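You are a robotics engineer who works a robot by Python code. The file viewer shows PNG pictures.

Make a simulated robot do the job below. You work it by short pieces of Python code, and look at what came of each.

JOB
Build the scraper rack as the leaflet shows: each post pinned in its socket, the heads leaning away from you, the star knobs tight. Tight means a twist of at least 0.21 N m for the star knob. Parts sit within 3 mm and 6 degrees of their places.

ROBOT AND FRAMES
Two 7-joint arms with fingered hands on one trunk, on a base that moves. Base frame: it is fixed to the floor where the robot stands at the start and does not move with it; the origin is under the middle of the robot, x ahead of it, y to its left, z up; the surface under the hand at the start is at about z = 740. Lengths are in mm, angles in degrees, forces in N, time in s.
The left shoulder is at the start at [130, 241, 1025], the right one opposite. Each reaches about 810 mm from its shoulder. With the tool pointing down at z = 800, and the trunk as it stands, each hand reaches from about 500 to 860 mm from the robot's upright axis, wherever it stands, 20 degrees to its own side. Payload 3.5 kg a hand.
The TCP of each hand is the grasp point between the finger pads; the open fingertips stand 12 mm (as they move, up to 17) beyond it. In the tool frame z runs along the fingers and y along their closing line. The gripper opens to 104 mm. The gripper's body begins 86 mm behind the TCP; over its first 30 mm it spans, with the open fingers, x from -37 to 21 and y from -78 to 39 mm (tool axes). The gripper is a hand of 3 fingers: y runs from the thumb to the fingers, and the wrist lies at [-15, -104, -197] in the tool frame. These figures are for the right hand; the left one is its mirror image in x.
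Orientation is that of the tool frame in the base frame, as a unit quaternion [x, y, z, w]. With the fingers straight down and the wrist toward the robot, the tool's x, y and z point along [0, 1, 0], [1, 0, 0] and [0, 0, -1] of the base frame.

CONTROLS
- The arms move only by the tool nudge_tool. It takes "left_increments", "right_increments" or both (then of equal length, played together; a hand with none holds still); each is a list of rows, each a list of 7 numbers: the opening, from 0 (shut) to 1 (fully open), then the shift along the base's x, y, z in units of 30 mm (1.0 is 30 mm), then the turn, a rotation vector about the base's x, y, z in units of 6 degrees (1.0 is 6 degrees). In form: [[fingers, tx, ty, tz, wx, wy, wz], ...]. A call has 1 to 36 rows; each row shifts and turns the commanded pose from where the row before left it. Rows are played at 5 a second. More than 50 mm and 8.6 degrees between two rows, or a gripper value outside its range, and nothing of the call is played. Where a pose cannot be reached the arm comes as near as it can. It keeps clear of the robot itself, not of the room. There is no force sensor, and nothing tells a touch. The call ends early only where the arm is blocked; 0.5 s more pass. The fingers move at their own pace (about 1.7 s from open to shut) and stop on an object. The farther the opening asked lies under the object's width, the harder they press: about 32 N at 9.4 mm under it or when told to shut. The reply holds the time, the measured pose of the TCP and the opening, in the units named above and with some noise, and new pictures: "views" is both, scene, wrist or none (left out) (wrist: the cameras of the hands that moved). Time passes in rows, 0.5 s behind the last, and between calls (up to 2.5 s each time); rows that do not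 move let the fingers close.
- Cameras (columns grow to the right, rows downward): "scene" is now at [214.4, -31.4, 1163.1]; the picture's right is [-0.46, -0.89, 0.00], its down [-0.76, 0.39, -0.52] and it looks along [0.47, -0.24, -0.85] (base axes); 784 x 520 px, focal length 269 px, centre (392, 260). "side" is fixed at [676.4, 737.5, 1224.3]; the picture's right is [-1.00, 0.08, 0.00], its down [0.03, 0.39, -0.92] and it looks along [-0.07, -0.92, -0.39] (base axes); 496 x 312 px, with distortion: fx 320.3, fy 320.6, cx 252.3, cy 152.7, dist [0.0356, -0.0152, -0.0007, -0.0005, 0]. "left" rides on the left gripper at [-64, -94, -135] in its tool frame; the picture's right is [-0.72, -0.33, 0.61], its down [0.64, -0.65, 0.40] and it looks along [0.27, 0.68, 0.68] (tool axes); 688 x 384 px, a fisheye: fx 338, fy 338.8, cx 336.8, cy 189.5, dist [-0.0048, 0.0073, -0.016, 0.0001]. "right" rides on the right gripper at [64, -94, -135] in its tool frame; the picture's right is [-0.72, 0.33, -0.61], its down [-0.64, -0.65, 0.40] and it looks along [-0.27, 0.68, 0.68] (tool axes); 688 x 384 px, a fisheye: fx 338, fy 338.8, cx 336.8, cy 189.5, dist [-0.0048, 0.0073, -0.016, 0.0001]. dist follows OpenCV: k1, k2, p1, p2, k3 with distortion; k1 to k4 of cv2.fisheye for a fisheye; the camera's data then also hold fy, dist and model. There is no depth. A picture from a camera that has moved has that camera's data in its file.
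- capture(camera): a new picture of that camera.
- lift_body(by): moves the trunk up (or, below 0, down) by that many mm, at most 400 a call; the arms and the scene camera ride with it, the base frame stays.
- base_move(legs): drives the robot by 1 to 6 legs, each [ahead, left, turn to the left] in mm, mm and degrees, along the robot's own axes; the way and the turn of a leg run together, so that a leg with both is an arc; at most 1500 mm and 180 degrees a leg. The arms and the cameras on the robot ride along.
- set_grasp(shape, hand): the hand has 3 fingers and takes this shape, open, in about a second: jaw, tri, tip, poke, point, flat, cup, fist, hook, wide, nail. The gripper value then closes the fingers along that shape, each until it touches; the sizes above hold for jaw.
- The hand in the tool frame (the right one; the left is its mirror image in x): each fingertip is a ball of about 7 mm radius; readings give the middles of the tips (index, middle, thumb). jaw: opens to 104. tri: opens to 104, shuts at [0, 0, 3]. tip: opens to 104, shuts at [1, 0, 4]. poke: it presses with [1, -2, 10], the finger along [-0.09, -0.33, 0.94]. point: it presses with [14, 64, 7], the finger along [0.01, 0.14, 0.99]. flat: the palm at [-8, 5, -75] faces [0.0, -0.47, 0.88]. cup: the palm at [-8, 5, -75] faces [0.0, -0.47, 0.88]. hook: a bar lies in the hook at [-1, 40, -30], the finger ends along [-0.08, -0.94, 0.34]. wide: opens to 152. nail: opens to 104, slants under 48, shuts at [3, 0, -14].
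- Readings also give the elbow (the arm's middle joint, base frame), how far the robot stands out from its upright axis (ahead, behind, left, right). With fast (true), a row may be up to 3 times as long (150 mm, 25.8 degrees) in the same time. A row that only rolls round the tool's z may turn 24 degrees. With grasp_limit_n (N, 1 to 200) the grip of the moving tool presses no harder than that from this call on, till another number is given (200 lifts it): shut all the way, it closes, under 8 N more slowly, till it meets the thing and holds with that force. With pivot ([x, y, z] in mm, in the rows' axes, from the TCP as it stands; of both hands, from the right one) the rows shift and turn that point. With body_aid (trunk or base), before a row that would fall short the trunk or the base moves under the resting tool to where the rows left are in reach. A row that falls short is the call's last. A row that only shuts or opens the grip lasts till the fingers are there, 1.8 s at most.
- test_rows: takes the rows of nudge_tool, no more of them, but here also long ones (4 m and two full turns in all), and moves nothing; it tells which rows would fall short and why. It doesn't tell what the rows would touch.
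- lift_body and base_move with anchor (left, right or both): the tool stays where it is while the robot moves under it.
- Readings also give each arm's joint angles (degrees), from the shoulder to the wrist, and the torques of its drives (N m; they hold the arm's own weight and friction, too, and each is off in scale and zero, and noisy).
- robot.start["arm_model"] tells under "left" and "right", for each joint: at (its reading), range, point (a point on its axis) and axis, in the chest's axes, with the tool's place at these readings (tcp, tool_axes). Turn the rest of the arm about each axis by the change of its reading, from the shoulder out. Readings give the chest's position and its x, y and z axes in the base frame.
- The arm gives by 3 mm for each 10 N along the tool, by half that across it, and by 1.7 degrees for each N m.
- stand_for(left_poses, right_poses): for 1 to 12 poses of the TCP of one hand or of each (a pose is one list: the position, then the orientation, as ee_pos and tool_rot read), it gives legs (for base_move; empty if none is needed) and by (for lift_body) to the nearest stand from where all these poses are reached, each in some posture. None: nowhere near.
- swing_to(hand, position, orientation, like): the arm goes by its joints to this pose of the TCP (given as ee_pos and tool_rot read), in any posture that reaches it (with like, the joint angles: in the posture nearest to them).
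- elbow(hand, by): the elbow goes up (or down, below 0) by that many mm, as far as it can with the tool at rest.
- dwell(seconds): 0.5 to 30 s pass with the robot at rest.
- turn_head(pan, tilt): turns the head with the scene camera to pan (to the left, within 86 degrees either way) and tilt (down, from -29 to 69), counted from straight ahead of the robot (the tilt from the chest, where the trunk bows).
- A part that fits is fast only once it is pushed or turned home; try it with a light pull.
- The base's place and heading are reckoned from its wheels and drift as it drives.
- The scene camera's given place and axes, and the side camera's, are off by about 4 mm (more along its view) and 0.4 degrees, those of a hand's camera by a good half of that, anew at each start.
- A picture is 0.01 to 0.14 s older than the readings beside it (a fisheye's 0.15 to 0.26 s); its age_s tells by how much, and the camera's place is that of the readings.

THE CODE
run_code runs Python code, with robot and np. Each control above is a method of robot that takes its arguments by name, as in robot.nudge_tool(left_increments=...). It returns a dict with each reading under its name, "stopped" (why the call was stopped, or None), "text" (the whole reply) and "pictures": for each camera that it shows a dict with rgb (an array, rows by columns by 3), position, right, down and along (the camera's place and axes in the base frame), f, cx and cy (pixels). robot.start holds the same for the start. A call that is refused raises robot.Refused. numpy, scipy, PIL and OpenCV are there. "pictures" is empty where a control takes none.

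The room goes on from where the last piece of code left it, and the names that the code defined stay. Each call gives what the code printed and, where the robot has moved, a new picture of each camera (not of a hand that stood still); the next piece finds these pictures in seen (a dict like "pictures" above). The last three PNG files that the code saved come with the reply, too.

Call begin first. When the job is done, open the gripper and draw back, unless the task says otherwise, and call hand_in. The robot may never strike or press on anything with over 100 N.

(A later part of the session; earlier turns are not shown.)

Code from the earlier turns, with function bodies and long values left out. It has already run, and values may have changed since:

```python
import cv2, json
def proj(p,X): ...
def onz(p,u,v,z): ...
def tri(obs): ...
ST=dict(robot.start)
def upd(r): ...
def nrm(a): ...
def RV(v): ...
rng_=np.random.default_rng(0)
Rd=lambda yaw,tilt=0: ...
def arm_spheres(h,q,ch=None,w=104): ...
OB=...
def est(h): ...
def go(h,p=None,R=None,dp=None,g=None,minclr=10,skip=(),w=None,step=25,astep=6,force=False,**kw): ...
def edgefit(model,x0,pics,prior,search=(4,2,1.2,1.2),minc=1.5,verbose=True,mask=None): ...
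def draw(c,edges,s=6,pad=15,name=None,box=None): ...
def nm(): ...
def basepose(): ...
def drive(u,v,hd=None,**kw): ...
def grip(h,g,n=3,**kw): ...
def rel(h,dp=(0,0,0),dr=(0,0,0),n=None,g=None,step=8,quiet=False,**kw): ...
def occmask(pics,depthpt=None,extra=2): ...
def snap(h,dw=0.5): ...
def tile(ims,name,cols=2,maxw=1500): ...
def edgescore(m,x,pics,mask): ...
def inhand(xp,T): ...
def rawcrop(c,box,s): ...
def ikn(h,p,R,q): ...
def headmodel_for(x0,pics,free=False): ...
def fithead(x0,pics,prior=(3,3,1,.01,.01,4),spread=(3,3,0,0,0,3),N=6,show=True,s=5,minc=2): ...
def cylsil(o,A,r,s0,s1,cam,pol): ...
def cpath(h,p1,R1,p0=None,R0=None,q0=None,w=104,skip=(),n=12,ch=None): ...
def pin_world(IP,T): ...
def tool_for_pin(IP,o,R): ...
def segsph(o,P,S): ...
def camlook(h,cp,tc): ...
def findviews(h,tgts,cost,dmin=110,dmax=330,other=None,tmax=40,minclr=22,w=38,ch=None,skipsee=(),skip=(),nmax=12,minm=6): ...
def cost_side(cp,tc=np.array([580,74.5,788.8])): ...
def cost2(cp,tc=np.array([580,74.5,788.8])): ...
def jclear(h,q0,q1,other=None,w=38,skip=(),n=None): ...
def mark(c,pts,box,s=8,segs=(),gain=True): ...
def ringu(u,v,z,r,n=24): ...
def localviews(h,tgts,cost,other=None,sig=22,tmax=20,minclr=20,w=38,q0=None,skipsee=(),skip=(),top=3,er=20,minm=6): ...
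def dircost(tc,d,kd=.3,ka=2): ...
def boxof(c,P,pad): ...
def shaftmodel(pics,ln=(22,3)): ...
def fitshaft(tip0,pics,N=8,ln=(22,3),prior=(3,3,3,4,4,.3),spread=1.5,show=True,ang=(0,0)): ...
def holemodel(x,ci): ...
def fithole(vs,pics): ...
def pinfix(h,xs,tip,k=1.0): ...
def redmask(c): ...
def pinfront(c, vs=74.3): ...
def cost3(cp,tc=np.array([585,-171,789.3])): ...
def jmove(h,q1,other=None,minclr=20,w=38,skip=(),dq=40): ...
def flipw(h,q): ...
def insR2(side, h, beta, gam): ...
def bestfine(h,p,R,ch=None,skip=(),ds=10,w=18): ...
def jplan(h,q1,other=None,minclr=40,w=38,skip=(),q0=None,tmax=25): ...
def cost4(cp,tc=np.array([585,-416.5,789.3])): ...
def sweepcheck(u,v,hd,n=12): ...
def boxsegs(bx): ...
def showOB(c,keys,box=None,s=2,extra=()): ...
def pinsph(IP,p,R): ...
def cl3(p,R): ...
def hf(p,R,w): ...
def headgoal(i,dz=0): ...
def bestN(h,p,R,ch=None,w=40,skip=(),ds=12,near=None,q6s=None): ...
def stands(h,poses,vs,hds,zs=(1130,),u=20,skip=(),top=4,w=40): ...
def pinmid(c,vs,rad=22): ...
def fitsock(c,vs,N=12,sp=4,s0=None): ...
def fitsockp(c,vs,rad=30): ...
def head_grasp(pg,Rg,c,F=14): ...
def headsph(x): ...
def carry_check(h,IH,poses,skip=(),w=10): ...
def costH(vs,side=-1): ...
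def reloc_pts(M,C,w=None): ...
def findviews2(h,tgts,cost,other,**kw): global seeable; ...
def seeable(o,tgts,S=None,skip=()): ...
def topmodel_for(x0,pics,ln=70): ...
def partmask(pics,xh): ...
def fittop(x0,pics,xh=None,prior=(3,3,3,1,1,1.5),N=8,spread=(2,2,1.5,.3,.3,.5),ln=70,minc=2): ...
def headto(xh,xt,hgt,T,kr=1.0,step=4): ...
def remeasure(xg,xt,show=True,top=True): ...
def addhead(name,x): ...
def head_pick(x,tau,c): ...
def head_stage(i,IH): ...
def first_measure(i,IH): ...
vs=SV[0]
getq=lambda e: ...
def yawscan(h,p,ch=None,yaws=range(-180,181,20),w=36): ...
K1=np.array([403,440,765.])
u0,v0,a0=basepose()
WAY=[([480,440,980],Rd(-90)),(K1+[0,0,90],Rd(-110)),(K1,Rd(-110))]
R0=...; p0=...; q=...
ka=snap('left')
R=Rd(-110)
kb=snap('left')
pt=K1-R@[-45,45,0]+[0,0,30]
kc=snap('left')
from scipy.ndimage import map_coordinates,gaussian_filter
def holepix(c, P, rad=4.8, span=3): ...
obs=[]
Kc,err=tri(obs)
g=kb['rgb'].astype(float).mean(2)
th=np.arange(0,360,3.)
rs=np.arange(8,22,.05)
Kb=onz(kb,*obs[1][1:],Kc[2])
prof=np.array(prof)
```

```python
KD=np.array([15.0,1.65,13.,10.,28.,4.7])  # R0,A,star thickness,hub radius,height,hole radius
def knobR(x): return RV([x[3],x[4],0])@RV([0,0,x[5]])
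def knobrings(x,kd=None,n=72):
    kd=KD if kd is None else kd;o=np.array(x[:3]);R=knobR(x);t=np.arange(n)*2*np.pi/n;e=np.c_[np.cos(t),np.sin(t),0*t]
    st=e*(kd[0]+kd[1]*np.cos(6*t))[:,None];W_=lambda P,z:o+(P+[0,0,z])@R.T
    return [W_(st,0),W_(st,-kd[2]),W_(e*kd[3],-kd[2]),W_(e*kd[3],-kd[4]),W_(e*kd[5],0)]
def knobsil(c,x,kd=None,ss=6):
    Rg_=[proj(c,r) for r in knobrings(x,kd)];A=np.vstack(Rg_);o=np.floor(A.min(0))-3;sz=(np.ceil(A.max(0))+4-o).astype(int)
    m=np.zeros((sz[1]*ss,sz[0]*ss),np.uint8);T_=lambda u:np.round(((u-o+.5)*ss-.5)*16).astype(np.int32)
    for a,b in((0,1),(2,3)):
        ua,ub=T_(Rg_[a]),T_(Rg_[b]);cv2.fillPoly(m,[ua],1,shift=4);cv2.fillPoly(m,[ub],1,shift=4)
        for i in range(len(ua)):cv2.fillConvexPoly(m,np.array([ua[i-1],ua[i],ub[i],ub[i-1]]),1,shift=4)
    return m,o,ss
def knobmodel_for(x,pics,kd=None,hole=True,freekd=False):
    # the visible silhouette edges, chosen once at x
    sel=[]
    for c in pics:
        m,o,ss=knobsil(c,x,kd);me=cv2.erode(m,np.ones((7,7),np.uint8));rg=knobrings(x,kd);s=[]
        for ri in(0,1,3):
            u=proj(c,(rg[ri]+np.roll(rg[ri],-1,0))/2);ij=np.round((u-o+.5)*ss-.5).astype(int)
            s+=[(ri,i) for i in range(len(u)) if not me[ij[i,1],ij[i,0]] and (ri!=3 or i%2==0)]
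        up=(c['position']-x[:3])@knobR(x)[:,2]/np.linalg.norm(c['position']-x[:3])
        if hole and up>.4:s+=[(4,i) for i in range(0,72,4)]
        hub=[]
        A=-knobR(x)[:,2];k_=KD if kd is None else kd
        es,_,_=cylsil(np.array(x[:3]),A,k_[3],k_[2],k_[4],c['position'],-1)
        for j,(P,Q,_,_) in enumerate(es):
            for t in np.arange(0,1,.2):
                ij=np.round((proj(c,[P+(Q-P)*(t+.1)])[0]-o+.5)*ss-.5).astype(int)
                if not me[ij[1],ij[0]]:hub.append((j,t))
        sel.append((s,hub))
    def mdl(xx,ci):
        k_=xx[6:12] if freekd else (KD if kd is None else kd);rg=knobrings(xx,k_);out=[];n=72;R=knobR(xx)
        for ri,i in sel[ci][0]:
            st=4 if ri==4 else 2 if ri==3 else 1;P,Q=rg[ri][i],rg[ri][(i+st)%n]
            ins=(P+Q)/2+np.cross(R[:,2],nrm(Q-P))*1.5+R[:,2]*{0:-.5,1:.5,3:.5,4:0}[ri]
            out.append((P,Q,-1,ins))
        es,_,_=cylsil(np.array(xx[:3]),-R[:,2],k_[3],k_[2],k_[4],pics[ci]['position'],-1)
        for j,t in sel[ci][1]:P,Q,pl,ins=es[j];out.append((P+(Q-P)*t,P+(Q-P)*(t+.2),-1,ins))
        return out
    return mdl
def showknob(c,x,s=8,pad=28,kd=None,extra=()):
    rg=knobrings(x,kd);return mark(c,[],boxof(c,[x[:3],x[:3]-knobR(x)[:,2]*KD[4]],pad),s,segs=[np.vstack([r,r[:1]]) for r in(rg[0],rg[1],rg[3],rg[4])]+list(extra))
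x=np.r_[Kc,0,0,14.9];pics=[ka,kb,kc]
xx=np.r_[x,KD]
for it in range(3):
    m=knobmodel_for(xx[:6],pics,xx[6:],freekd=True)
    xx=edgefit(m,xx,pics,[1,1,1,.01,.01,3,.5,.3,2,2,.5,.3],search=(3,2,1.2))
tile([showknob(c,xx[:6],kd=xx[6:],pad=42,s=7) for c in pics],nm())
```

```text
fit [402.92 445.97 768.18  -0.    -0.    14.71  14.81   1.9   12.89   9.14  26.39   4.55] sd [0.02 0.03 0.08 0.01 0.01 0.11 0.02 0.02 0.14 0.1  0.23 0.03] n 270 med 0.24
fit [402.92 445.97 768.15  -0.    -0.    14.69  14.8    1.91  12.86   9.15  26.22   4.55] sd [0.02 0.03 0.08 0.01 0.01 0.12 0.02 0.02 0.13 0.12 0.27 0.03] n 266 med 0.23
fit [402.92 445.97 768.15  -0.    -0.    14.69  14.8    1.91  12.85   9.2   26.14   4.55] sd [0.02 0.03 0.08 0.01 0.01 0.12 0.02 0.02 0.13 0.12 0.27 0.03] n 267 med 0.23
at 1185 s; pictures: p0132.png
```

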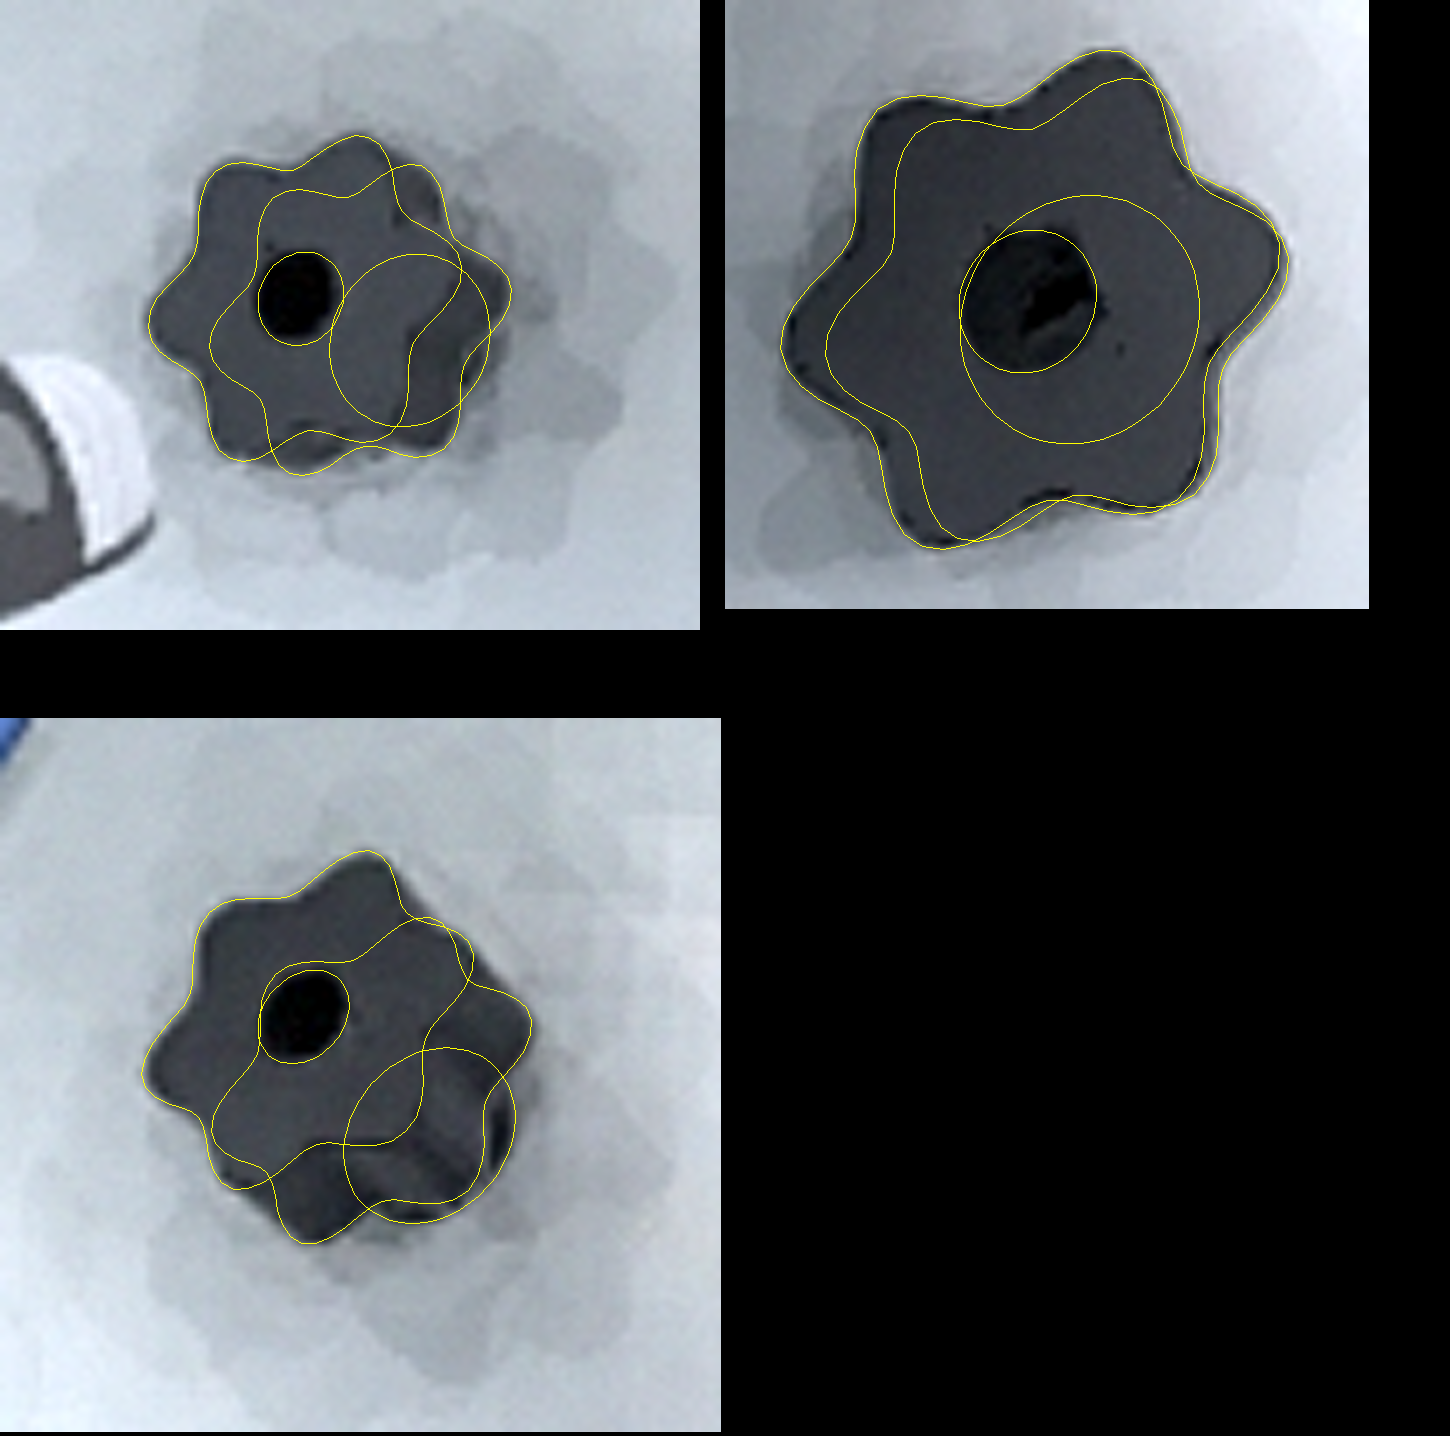

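```python
KD=np.array([14.8,1.9,12.85,9.3,26.6,4.55]);XK=xx[:6].copy()
go('left',dp=[0,0,50],minclr=15)
out={}
for shp in('tri','jaw'):
    upd(robot.set_grasp(shape=shp,hand='left'))
    for w in(44,34,26,18):
        t=ST['time'] if 'time' in ST else None
        grip('left',w/104,n=2)
    out[shp]=snap('left')
print([k for k in ST.keys()])
tile([rawcrop(out[s],(200,100,460,360),3) for s in out],nm())
```

```text
l at [459.  465.6 846. ] err [0.2 1.1 0.2] [ 0.  -0.2 -0.5] w 47.5 q [106, 64, -112, 94, 130, -70, -94] clr (29.3, 'knob1', 0)
l width 43.2 tips [[-8.5, 29.3, 4.2], [9.3, 28.5, 3.7], [-0.1, -30.2, 3.7]] None
l width 35.6 tips [[-9.3, 23.1, 3.9], [8.5, 23.6, 3.3], [0.3, -24.4, 2.9]] None
l width 28.0 tips [[-8.4, 19.5, 4.4], [8.4, 20.3, 4.2], [-0.4, -20.0, 1.7]] None
l width 15.6 tips [[-8.9, 16.4, 4.4], [8.6, 15.3, 4.7], [-0.2, -15.0, 2.6]] None
l width 43.5 tips [[-6.0, 29.4, 4.3], [11.2, 29.1, 3.2], [0.1, -30.1, 2.3]] None
l width 34.8 tips [[-5.5, 24.3, 4.1], [10.4, 23.8, 3.8], [-0.3, -23.8, 3.4]] None
l width 25.9 tips [[-6.1, 19.5, 4.0], [11.0, 20.2, 3.7], [-0.1, -21.6, 3.3]] None
l width 18.0 tips [[-5.9, 15.6, 4.3], [11.9, 15.9, 3.7], [0.0, -15.7, 2.4]] None
['stopped', 'text', 'time_s', 'left_ee_pos', 'left_tool_rot', 'left_gripper_width', 'left_shape', 'left_fingertips', 'left_joint angles', 'left_joint torques', 'left_elbow', 'right_ee_pos', 'right_tool_rot', 'right_gripper_width', 'right_shape', 'right_fingertips', 'right_joint angles', 'right_joint torques', 'right_elbow', 'trunk travel left (down, up)', 'robot x, y, heading', 'stands out', 'chest position', 'chest axes', 'head pan, tilt', 'pictures', 'arm_model', "right joints allow a turn about the tool's z of", 'right hand out of reach, approached as far as the arm can', "left joints allow a turn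 about the tool's z of"]
at 1199 s; pictures: scene, left, side, p0133.png
```

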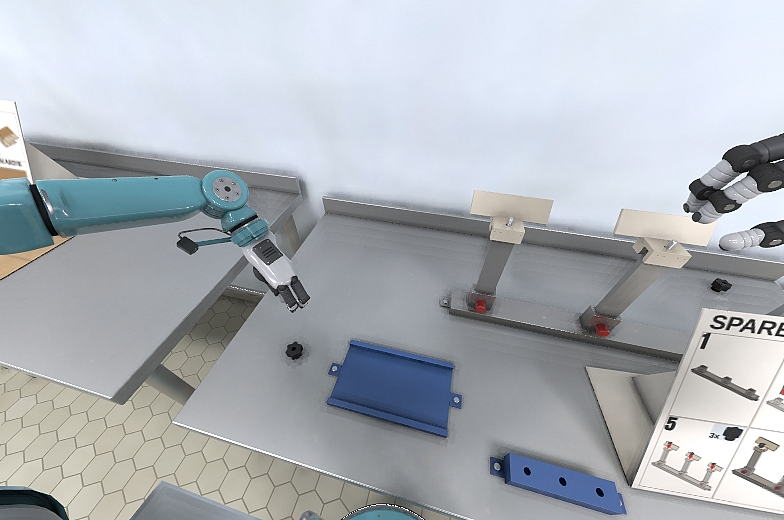

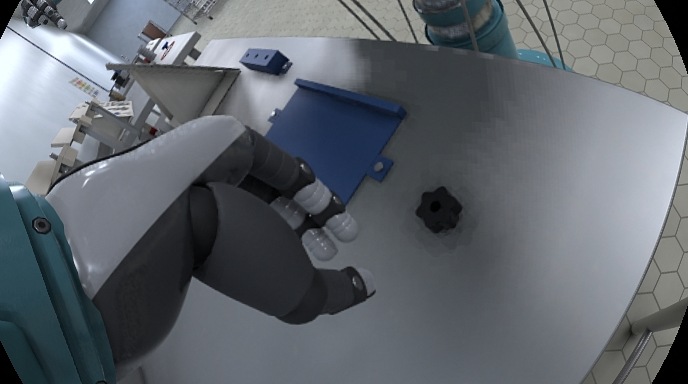

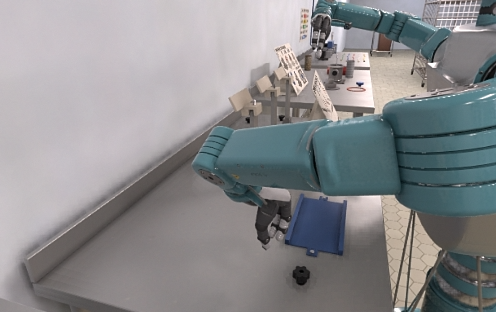

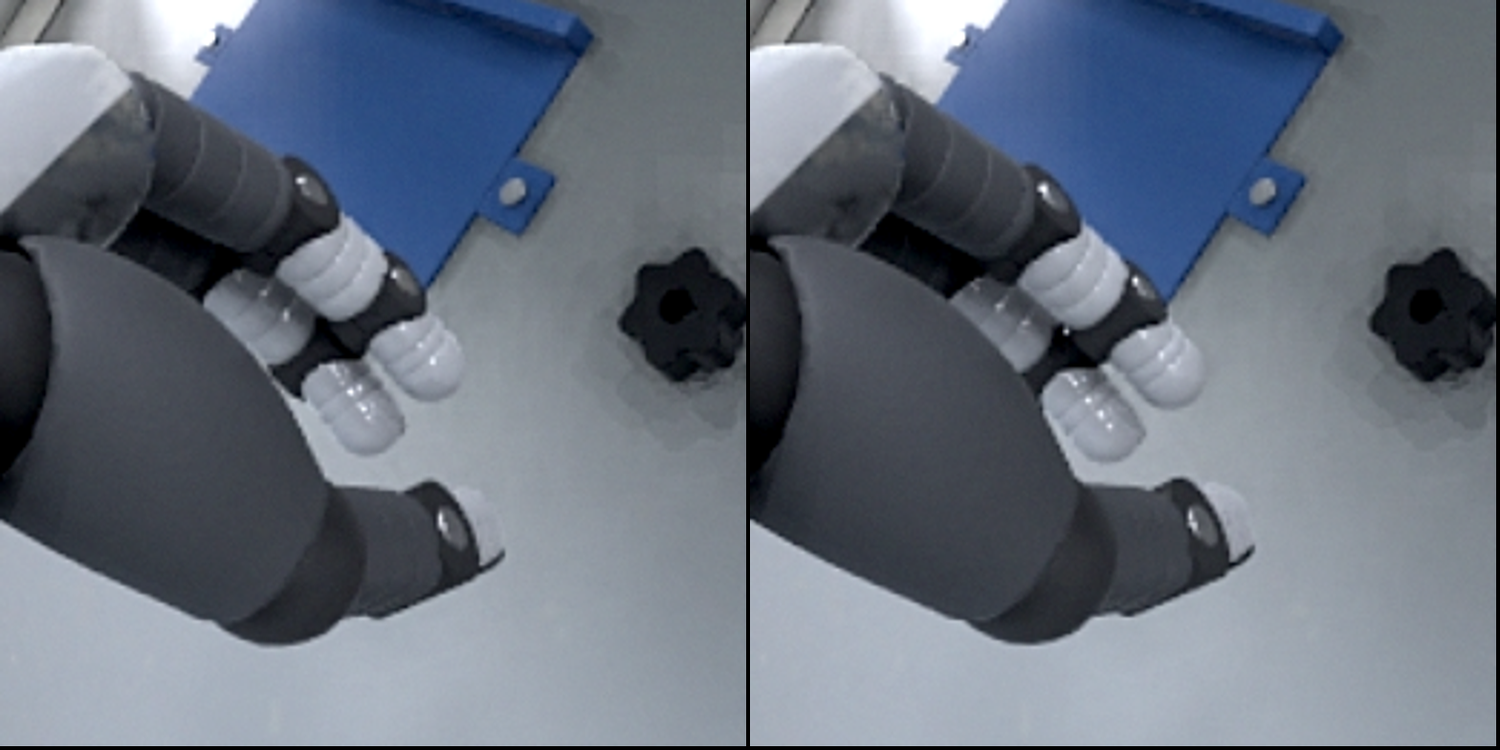

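```python
def fitknob(x0,pics,prior=(2,2,2,3,3,5),search=(3,2,1.2),N=1,spread=(1,1,1,1,1,3),show=True,s=7,pad=40,hole=True,verbose=True,extra=()):
    om=occmask(pics,extra=0.5);bs=[]
    for k in range(N):
        x=np.array(x0,float)+(k>0)*rng_.normal(size=6)*spread
        try:
            for it in range(2):
                m=knobmodel_for(x,pics,hole=hole)
                xs=x.copy();x=edgefit(m,x,pics,prior,search=search if it==0 else search[1:],mask=om,verbose=False)
            bs.append((edgescore(m,x,pics,om)-2*(((x-x0)/prior)**2).sum(),x))
        except Exception as e:err=e
    if not bs:raise err
    bs.sort(key=lambda t:-t[0]);x=bs[0][1]
    if verbose:print('knob',x.round(2),[int(b[0]) for b in bs[:5]])
    if show:tile([showknob(c,x,s=s,pad=pad,extra=extra) for c in pics],nm())
    return x
go('left',XK[:3]+[0,0,60],Rd(-75.3),minclr=15)
upd(robot.set_grasp(shape='tri',hand='left'));grip('left',46/104,n=3)
go('left',XK[:3]+[0,0,22],Rd(-75.3),minclr=3,step=8);c=snap('left')
x=fitknob(XK,[c],prior=(2,2,.3,.01,.01,3),N=3,spread=(1,1,0,0,0,2))
```

```text
l at [401.  444.9 828.3] err [-1.9 -1.1  0.1] [0.3 0.  0.3] w 16.3 q [105, 83, -116, 122, 108, -44, -50] clr (51.2, 'knob1', 7)
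l width 46.1 tips [[-8.4, 30.4, 3.6], [9.2, 30.1, 3.9], [0.1, -31.3, 3.0]] None
l at [403.7 447.5 789.1] err [ 0.7  1.5 -1.1] [0.2 0.  0.1] w 46.1 q [102, 79, -121, 118, 109, -37, -55] clr (13.3, 'knob1', 7)
knob [400.94 446.36 767.48  -0.    -0.    14.71] [496, 495, 494]
at 1206 s; pictures: scene, left, side, p0134.png
```

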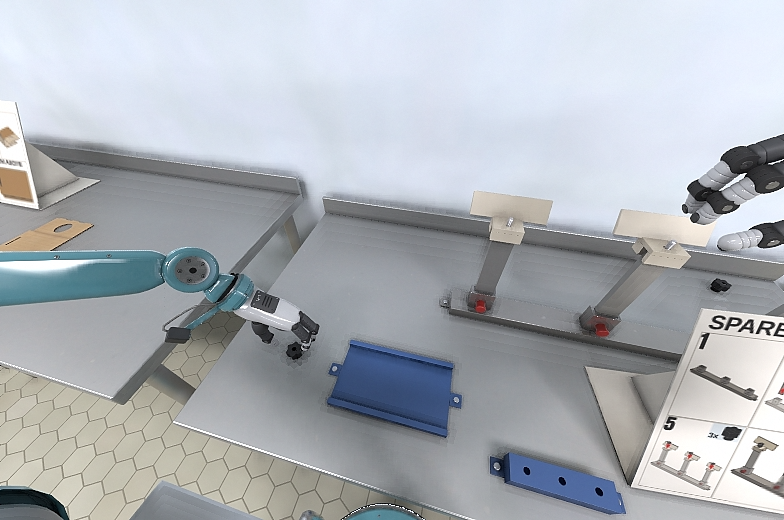

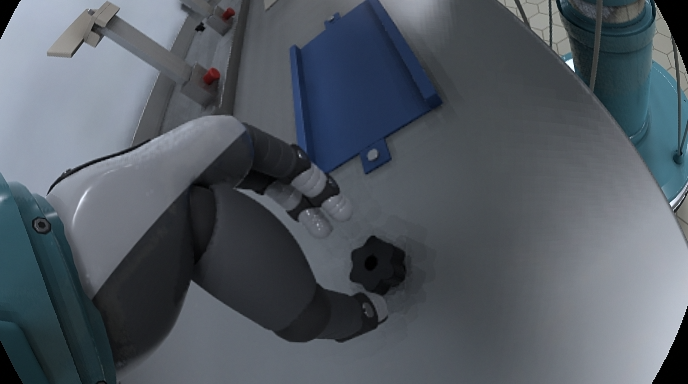

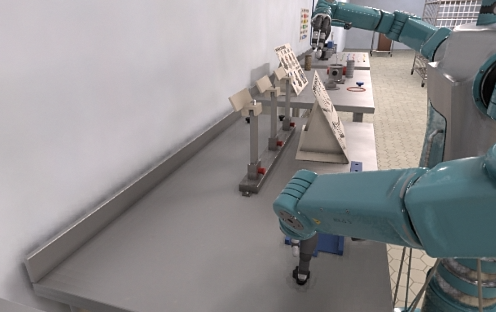

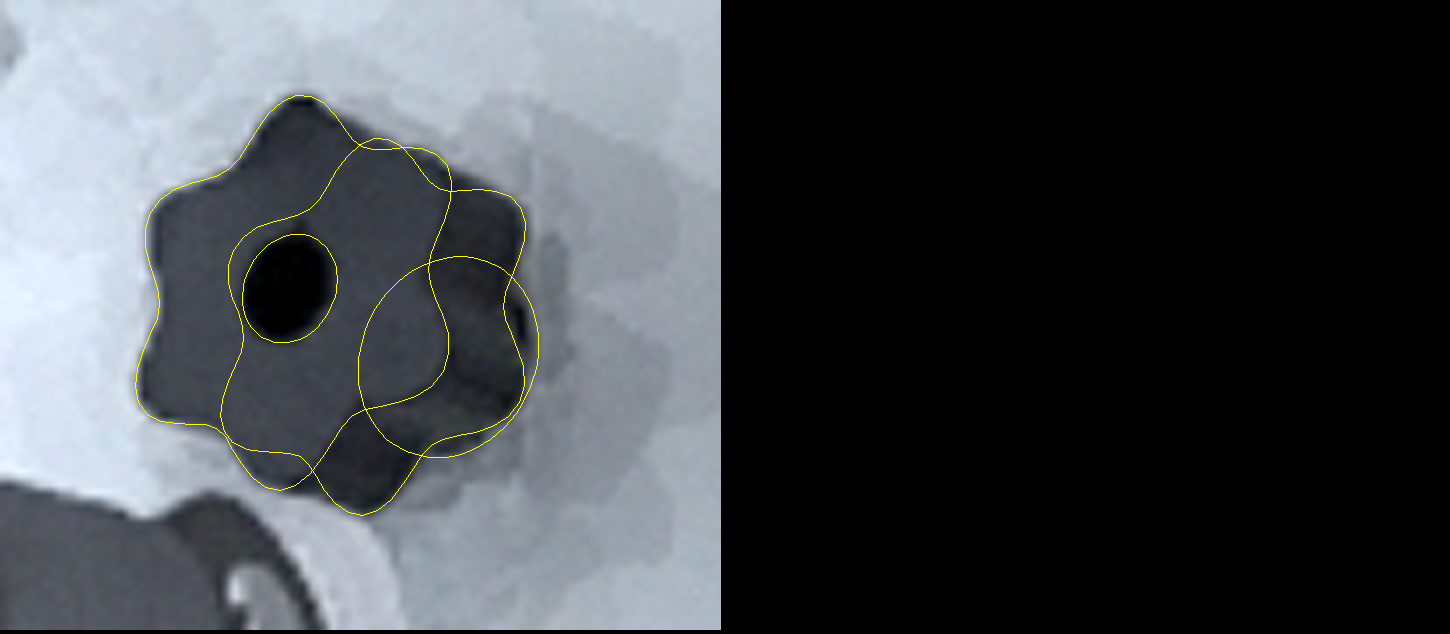

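```python
KT=np.array([0,-1.5,-3.0])   # knob top centre in the tool frame
def intool(x,c):
    p,R=c['T'];o=(x[:3]-p)@R;ax=-knobR(x)[:,2]@R;lob=knobR(x)[:,0]@R
    ph=(np.degrees(np.arctan2(lob[1],lob[0]))+30)%60-30   # 0: lobes on the tool's x axis, valleys on y
    return o,np.degrees(ax[:2]),ph
p,R=c['T'];rel('left',x[:3]-R@KT+[0,0,22]-p+[0,0,0],n=2)
rel('left',[0,0,-22],step=4);c=snap('left')
x=fitknob(x,[c],prior=(2,2,.5,.01,.01,3),N=3,spread=(1,1,0,0,0,2));print(intool(x,c),c['tips'])
```

```text
l at [401.5 444.  786. ] w 46.1 tq [6.48, 0.28, 4.99, 1.88, 0.23, 0.36, 0.09]
l at [401.  442.8 763.9] w 46.1 tq [6.35, -0.42, 4.61, 1.87, 0.23, 0.28, 0.14]
knob [402.17 445.88 767.26  -0.    -0.    14.76] [335, 335, 334]
(array([ 1.2 , -2.8 , -3.11]), array([0.02, 0.21]), np.float64(0.08209807377476963)) [[ -8.4  30.4   3.6]
 [  9.2  30.1   3.9]
 [  0.1 -31.3   3. ]]
at 1209 s; pictures: scene, left, side, p0135.png
```

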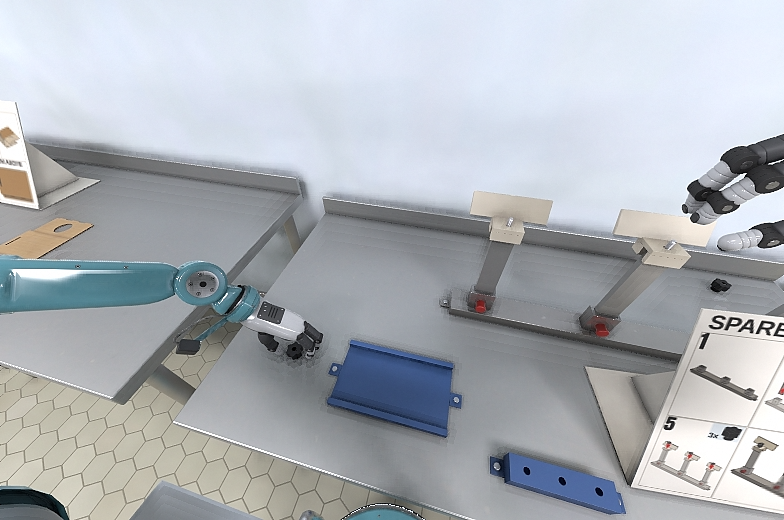

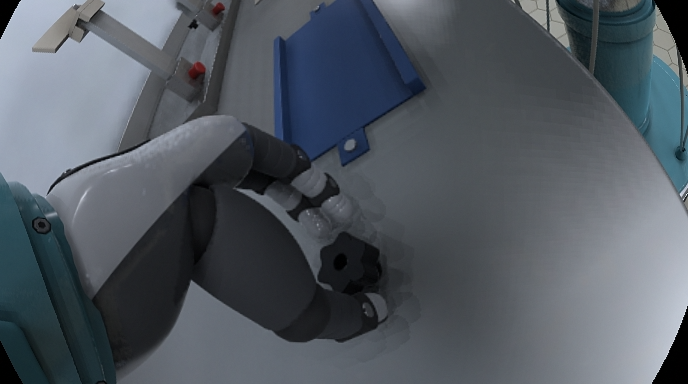

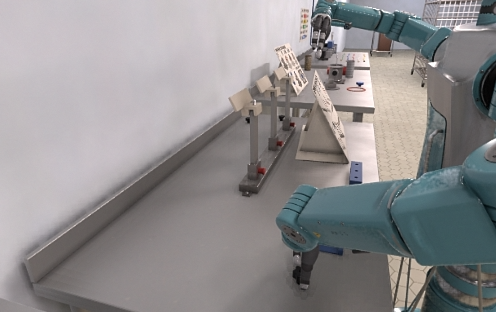

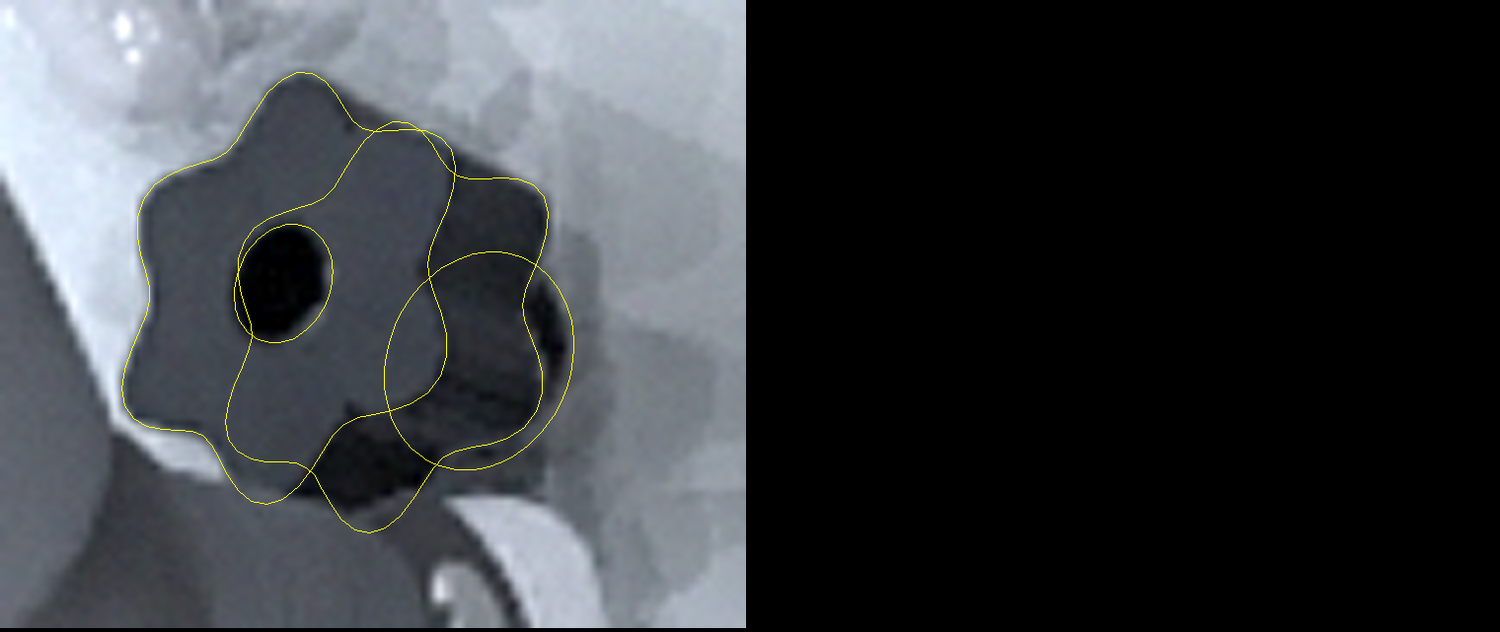

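```python
o,_,ph=intool(x,c);R=c['T'][1]
rel('left',R@[o[0]-KT[0],o[1]-KT[1],0]+[0,0,.5],n=1)
grip('left',38/104,n=2)
grip('left',0,n=3,grasp_limit_n=14);cg=snap('left',1.0)
xg=fitknob(x,[cg],prior=(2,2,1,3,3,5),N=3,show=False);print(intool(xg,cg),cg['tips'],cg['w'])
rel('left',[0,0,24],step=4);cl=snap('left',1.0)
xl=fitknob(xg+[0,0,24,0,0,0],[cl],prior=(2,2,1,3,3,5),N=3,show=False);print(intool(xl,cl),cl['tips'],cl['w'])
tile([showknob(cg,xg,s=7,pad=45),showknob(cl,xl,s=7,pad=45)],nm())
```

```text
l at [401.7 444.8 764.5] w 46.1 tq [6.45, -0.2, 5.08, 1.49, 0.39, 0.38, 0.07]
l width 36.2 tips [[-7.8, 24.8, 4.4], [8.9, 25.5, 4.0], [0.0, -25.1, 3.1]] None
l width 25.5 tips [[-8.7, 18.0, 3.7], [9.4, 19.5, 4.1], [0.3, -21.3, 3.3]] None
knob [402.34 445.41 766.76  -0.18  -1.31  13.54] [139, 139, 114]
(array([ 0.27, -0.63, -2.3 ]), array([1.22, 0.73]), np.float64(1.3554338836985664)) [[ -8.7  18.    3.7]
 [  9.4  19.5   4.1]
 [ -1.6 -21.1   3.1]] 24.6
l at [402.5 444.7 788.9] w 24.3 tq [6.91, -0.16, 5.41, 1.61, 0.3, 0.25, 0.1]
knob [403.02 445.66 791.19  -0.94  -2.46  13.21] [185, 181, 180]
(array([ 0.22, -1.03, -2.55]), array([2.13, 1.74]), np.float64(1.6375154126347908)) [[ -8.7  18.    3.7]
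 [  9.4  19.5   4.1]
 [  0.4 -20.6   2.9]] 24.3
at 1216 s; pictures: scene, left, side, p0136.png
```

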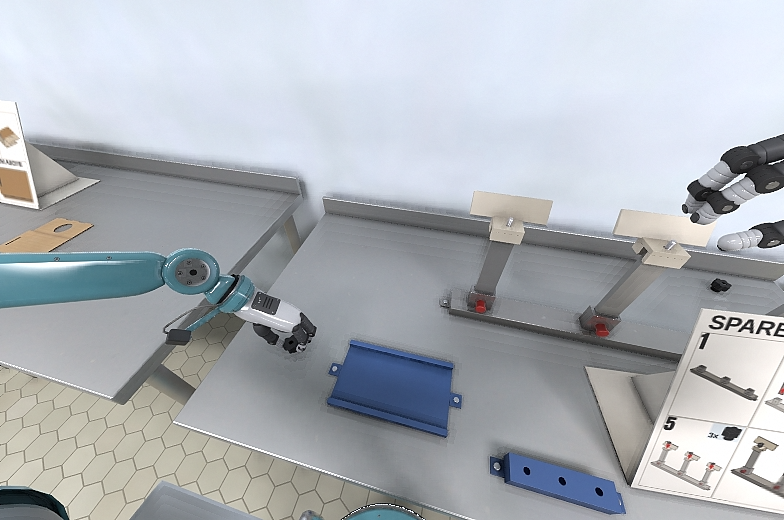

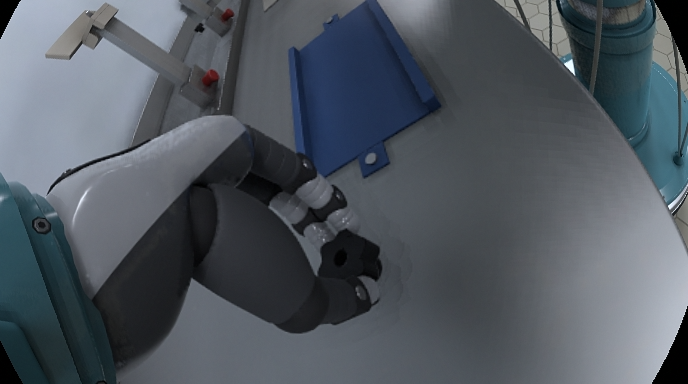

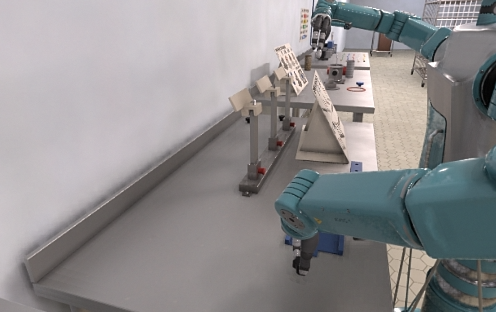

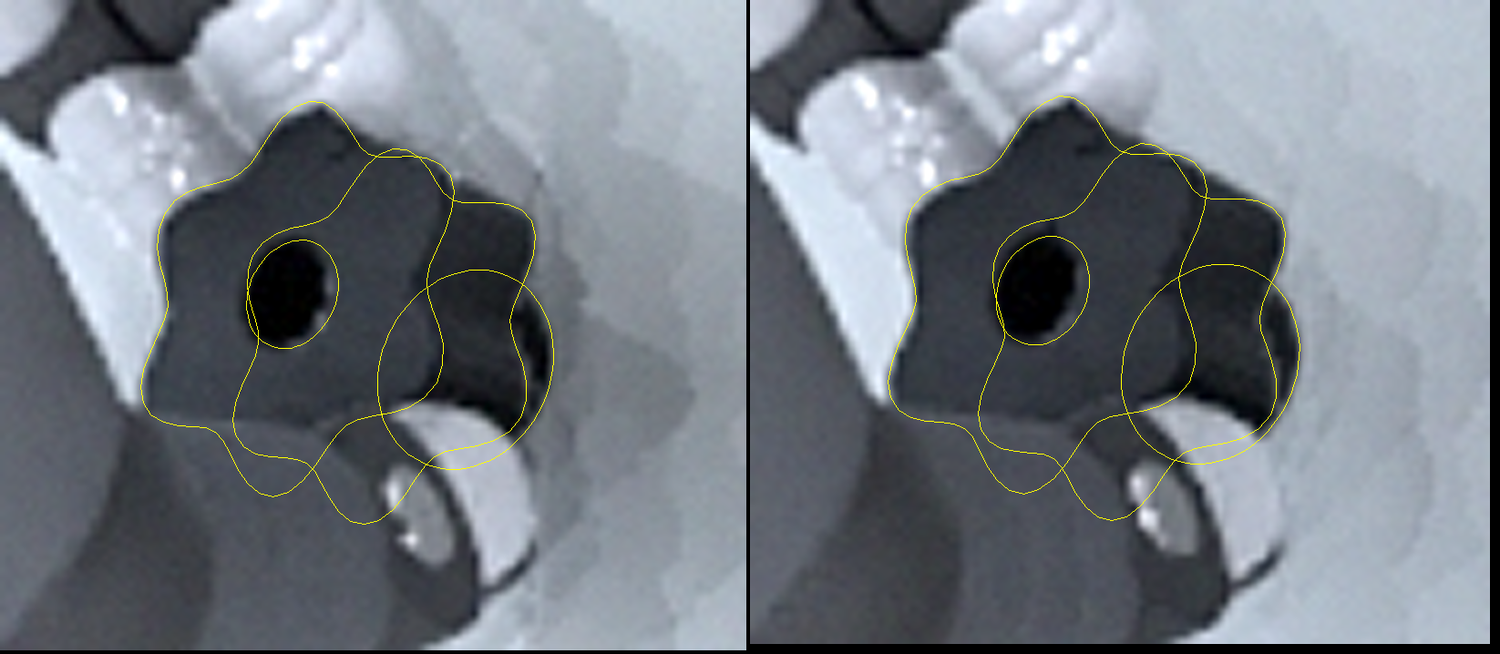

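```python
del OB['knob1']
IK=inhand(np.r_[xl[:3],0,0,0],cl['T'])
go('left',dp=[10,0,110],minclr=10,step=15)
go('left',[500,430,1040],Rd(-55),minclr=30,step=20,astep=4)
go('left',[560,380,1125],Rd(-20),minclr=30,step=20,astep=4)
u0,v0,a0=basepose()
print(sweepcheck(u0,v0,-26))
```

```text
l at [411.7 444.6 899.2] err [-0.8  0.1  0.6] [0. 0. 0.] w 24.5 q [111, 84, -107, 123, 112, -55, -45] clr (46.6, 'table', 0)
l at [ 499.9  430.  1039.5] err [-0.1 -0.  -0.5] [-0.1 -0.3 -0.3] w 23.3 q [128, 70, -102, 110, 113, -64, -17] clr (160.4, 'table', 7)
l at [ 560.2  379.9 1125. ] err [ 0.2 -0.1 -0. ] [-0.1 -0.1  0.4] w 23.3 q [141, 52, -105, 103, 98, -69, 33] clr (245.1, 'hd1_1', 4)
{'left': (90.7, 'hd1_1', 7), 'right': (115.0, 'leaf', 14), 'trunk': 60.8}
at 1223 s; pictures: scene, left, side
```

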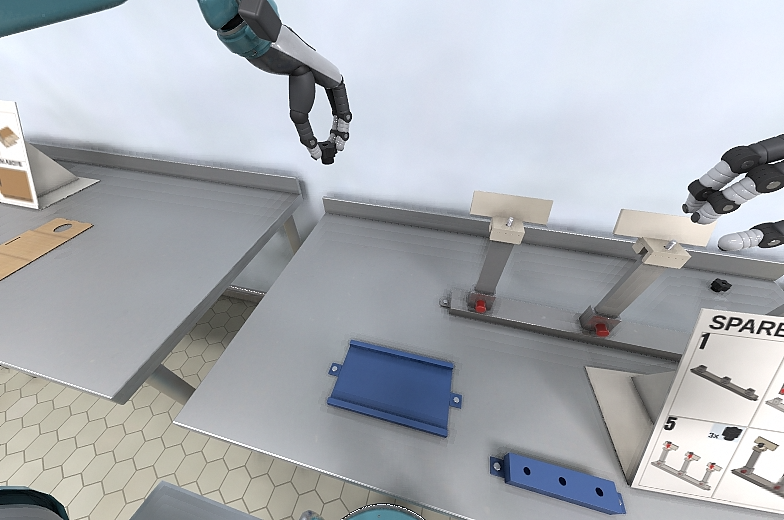

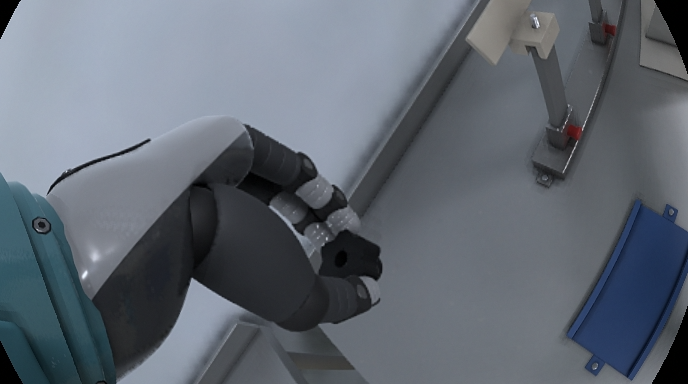

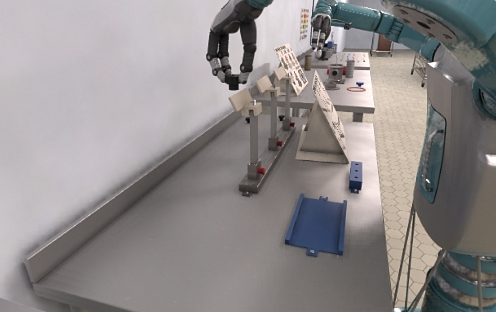

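```python
drive(u0,v0,-26)
go('left',[600,170,1100],Rd(0),minclr=30,step=20,astep=4)
l=snap('left')
s1,im1=fitsockp(l,74.5);m2=pinmid(l,-171);print(s1,m2)
xh=fithead([616.5,75,994,0,3.5,0],[l],prior=(4,4,1,1,2,2),N=8,spread=(3,3,0,0,0,1),show=False)
tile([im1,draw(l,headmodel_for(xh,[l])(xh,0),s=5,pad=8)],nm())
```

```text
l p [ 598.9  113.3 1125.9] z [0.001, -0.002, -1.0] y [0.69, -0.723, 0.002] w 23.2 q [141, 51, -105, 103, 98, -69, 33] el [ 454.  456. 1254.]
r p [ 317.9 -232.7 1134.8] z [0.275, 0.469, -0.839] y [0.328, 0.774, 0.541] w 36.8 q [133, 70, -107, 98, -15, 69, 107] el [ -30. -387. 1187.]
base [ 20. 165.] -26.7 chest [  81.  131. 1132.] t 1224.3
l at [ 600.6  172.5 1101.3] err [0.6 2.5 1.3] [-0.1 -0.2 -0. ] w 23.2 q [146, 51, -112, 114, 83, -88, 84] clr (73.9, 'hd1_1', 0)
[(230, [-0.6, 1.2, 0.0]), (229, [-0.6, 1.1, 0.1]), (229, [-0.6, 1.1, 0.1]), (229, [-0.6, 1.1, 0.1]), (229, [-0.6, 1.1, 0.1])]
[614.39  75.69 816.63] [ 592.57 -169.76  789.3 ]
[1507, 1504, 1504, 1503, 1503, 1351, 1147, 958]
fit [617.12  75.57 996.3   -0.33   4.99  -0.82] sd [0.07 0.05 0.11 0.11 0.15 0.08] n 246 med 0.3
at 1228 s; pictures: scene, right, left, side, p0137.png
```

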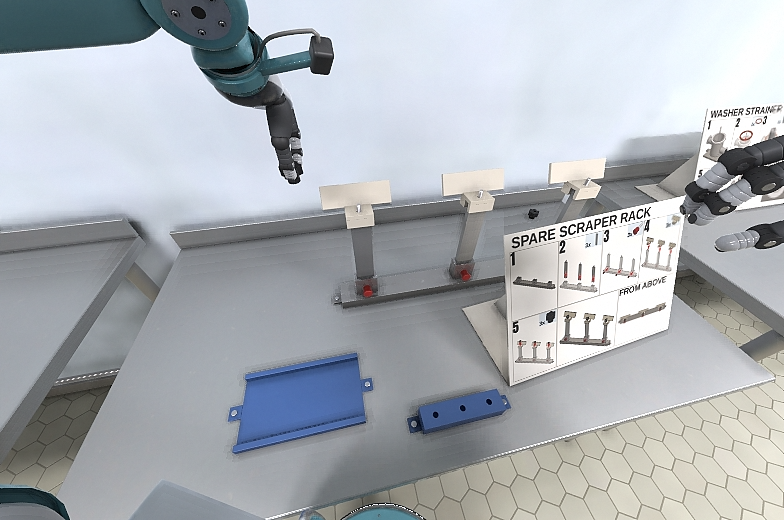

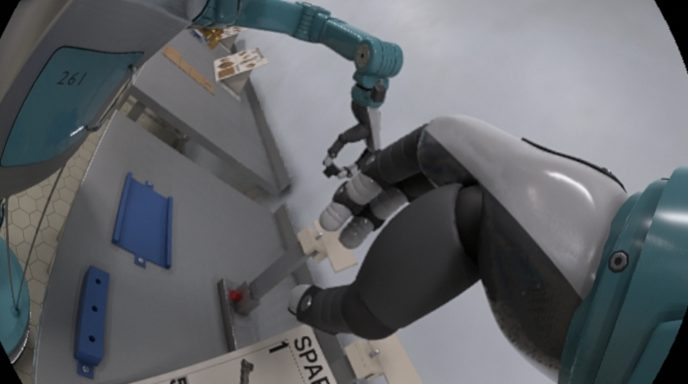

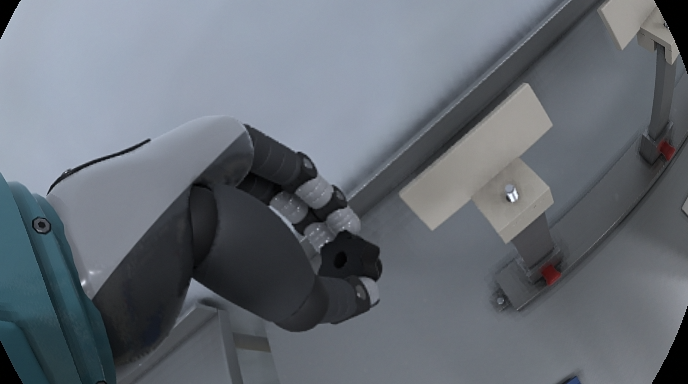

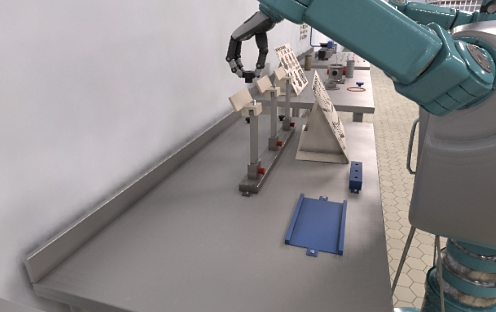

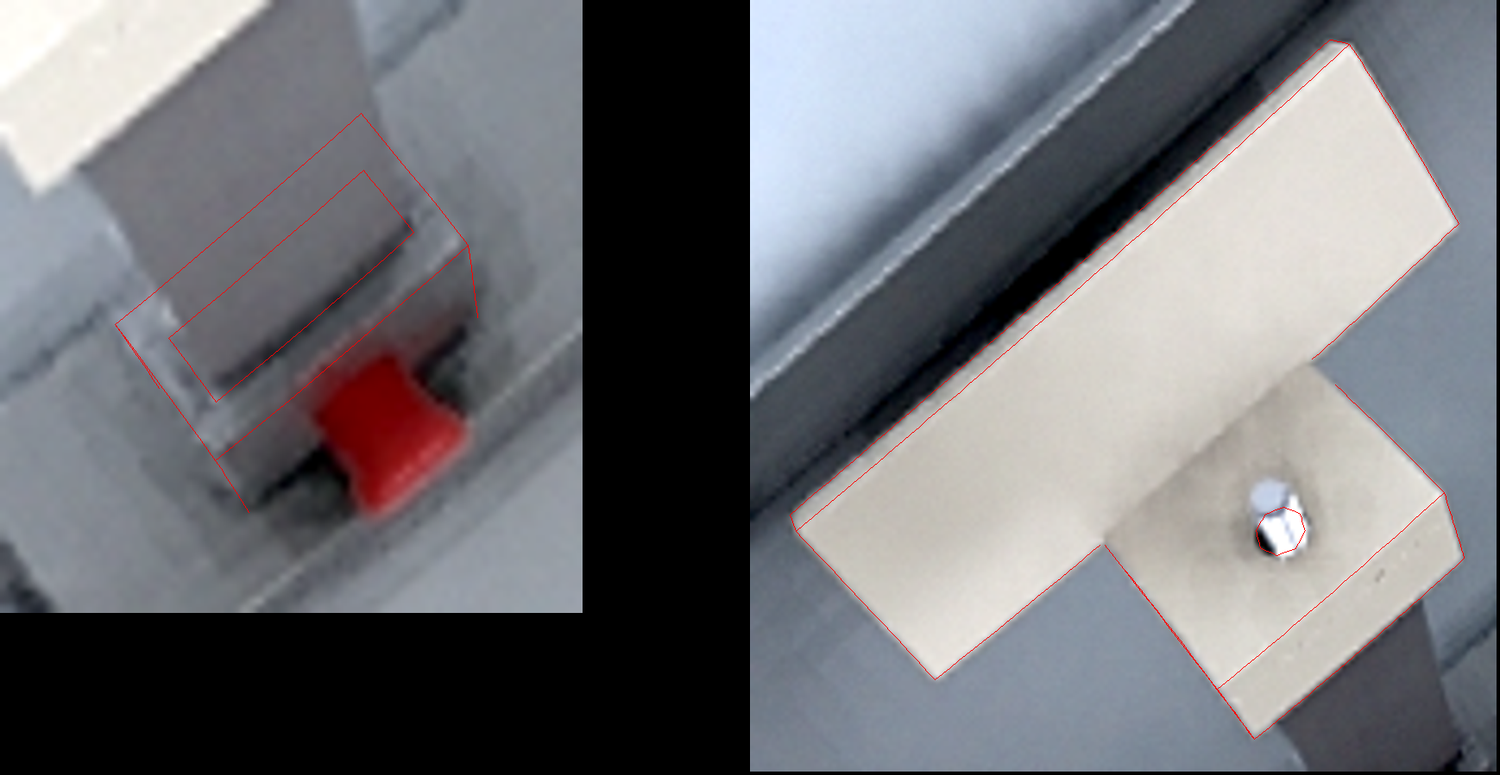

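```python
def sweep_spheres(h,p,yaws,zs,q0,w=46):
    S=[];q=np.array(q0,float);Q=[]
    for y in yaws:
        for z in zs:
            q=ikn(h,[p[0],p[1],z],Rd(y),q);S.append(arm_spheres(h,q,w=w))
        Q.append(q.round().astype(int).tolist())
    print(Q);return np.vstack(S)
exk=sweep_spheres('left',[616,75],[0,15,30,15,0,-20,-40,-60,-80,-100,-120,-140],[1070,1040,1015],ST['left_joint angles'])
VH=findviews2('right',[[615,vs,985],[615,vs,1045],[630,vs,1020],[600,vs,1020]],costH(vs),exk)
```

```text
[[133, 33, -116, 104, 76, -80, 97], [132, 28, -116, 99, 80, -87, 109], [131, 22, -117, 93, 85, -94, 119], [132, 28, -116, 99, 80, -87, 109], [133, 33, -116, 104, 76, -79, 97], [132, 40, -115, 107, 75, -68, 77], [131, 46, -113, 106, 81, -57, 52], [127, 48, -110, 101, 95, -51, 20], [122, 48, -105, 92, 112, -54, -14], [116, 44, -98, 81, 124, -65, -42], [113, 38, -94, 67, 131, -79, -65], [111, 28, -93, 52, 133, -95, -86]]
tried 0
at 1228 s; pictures: none, as the robot has not moved
```

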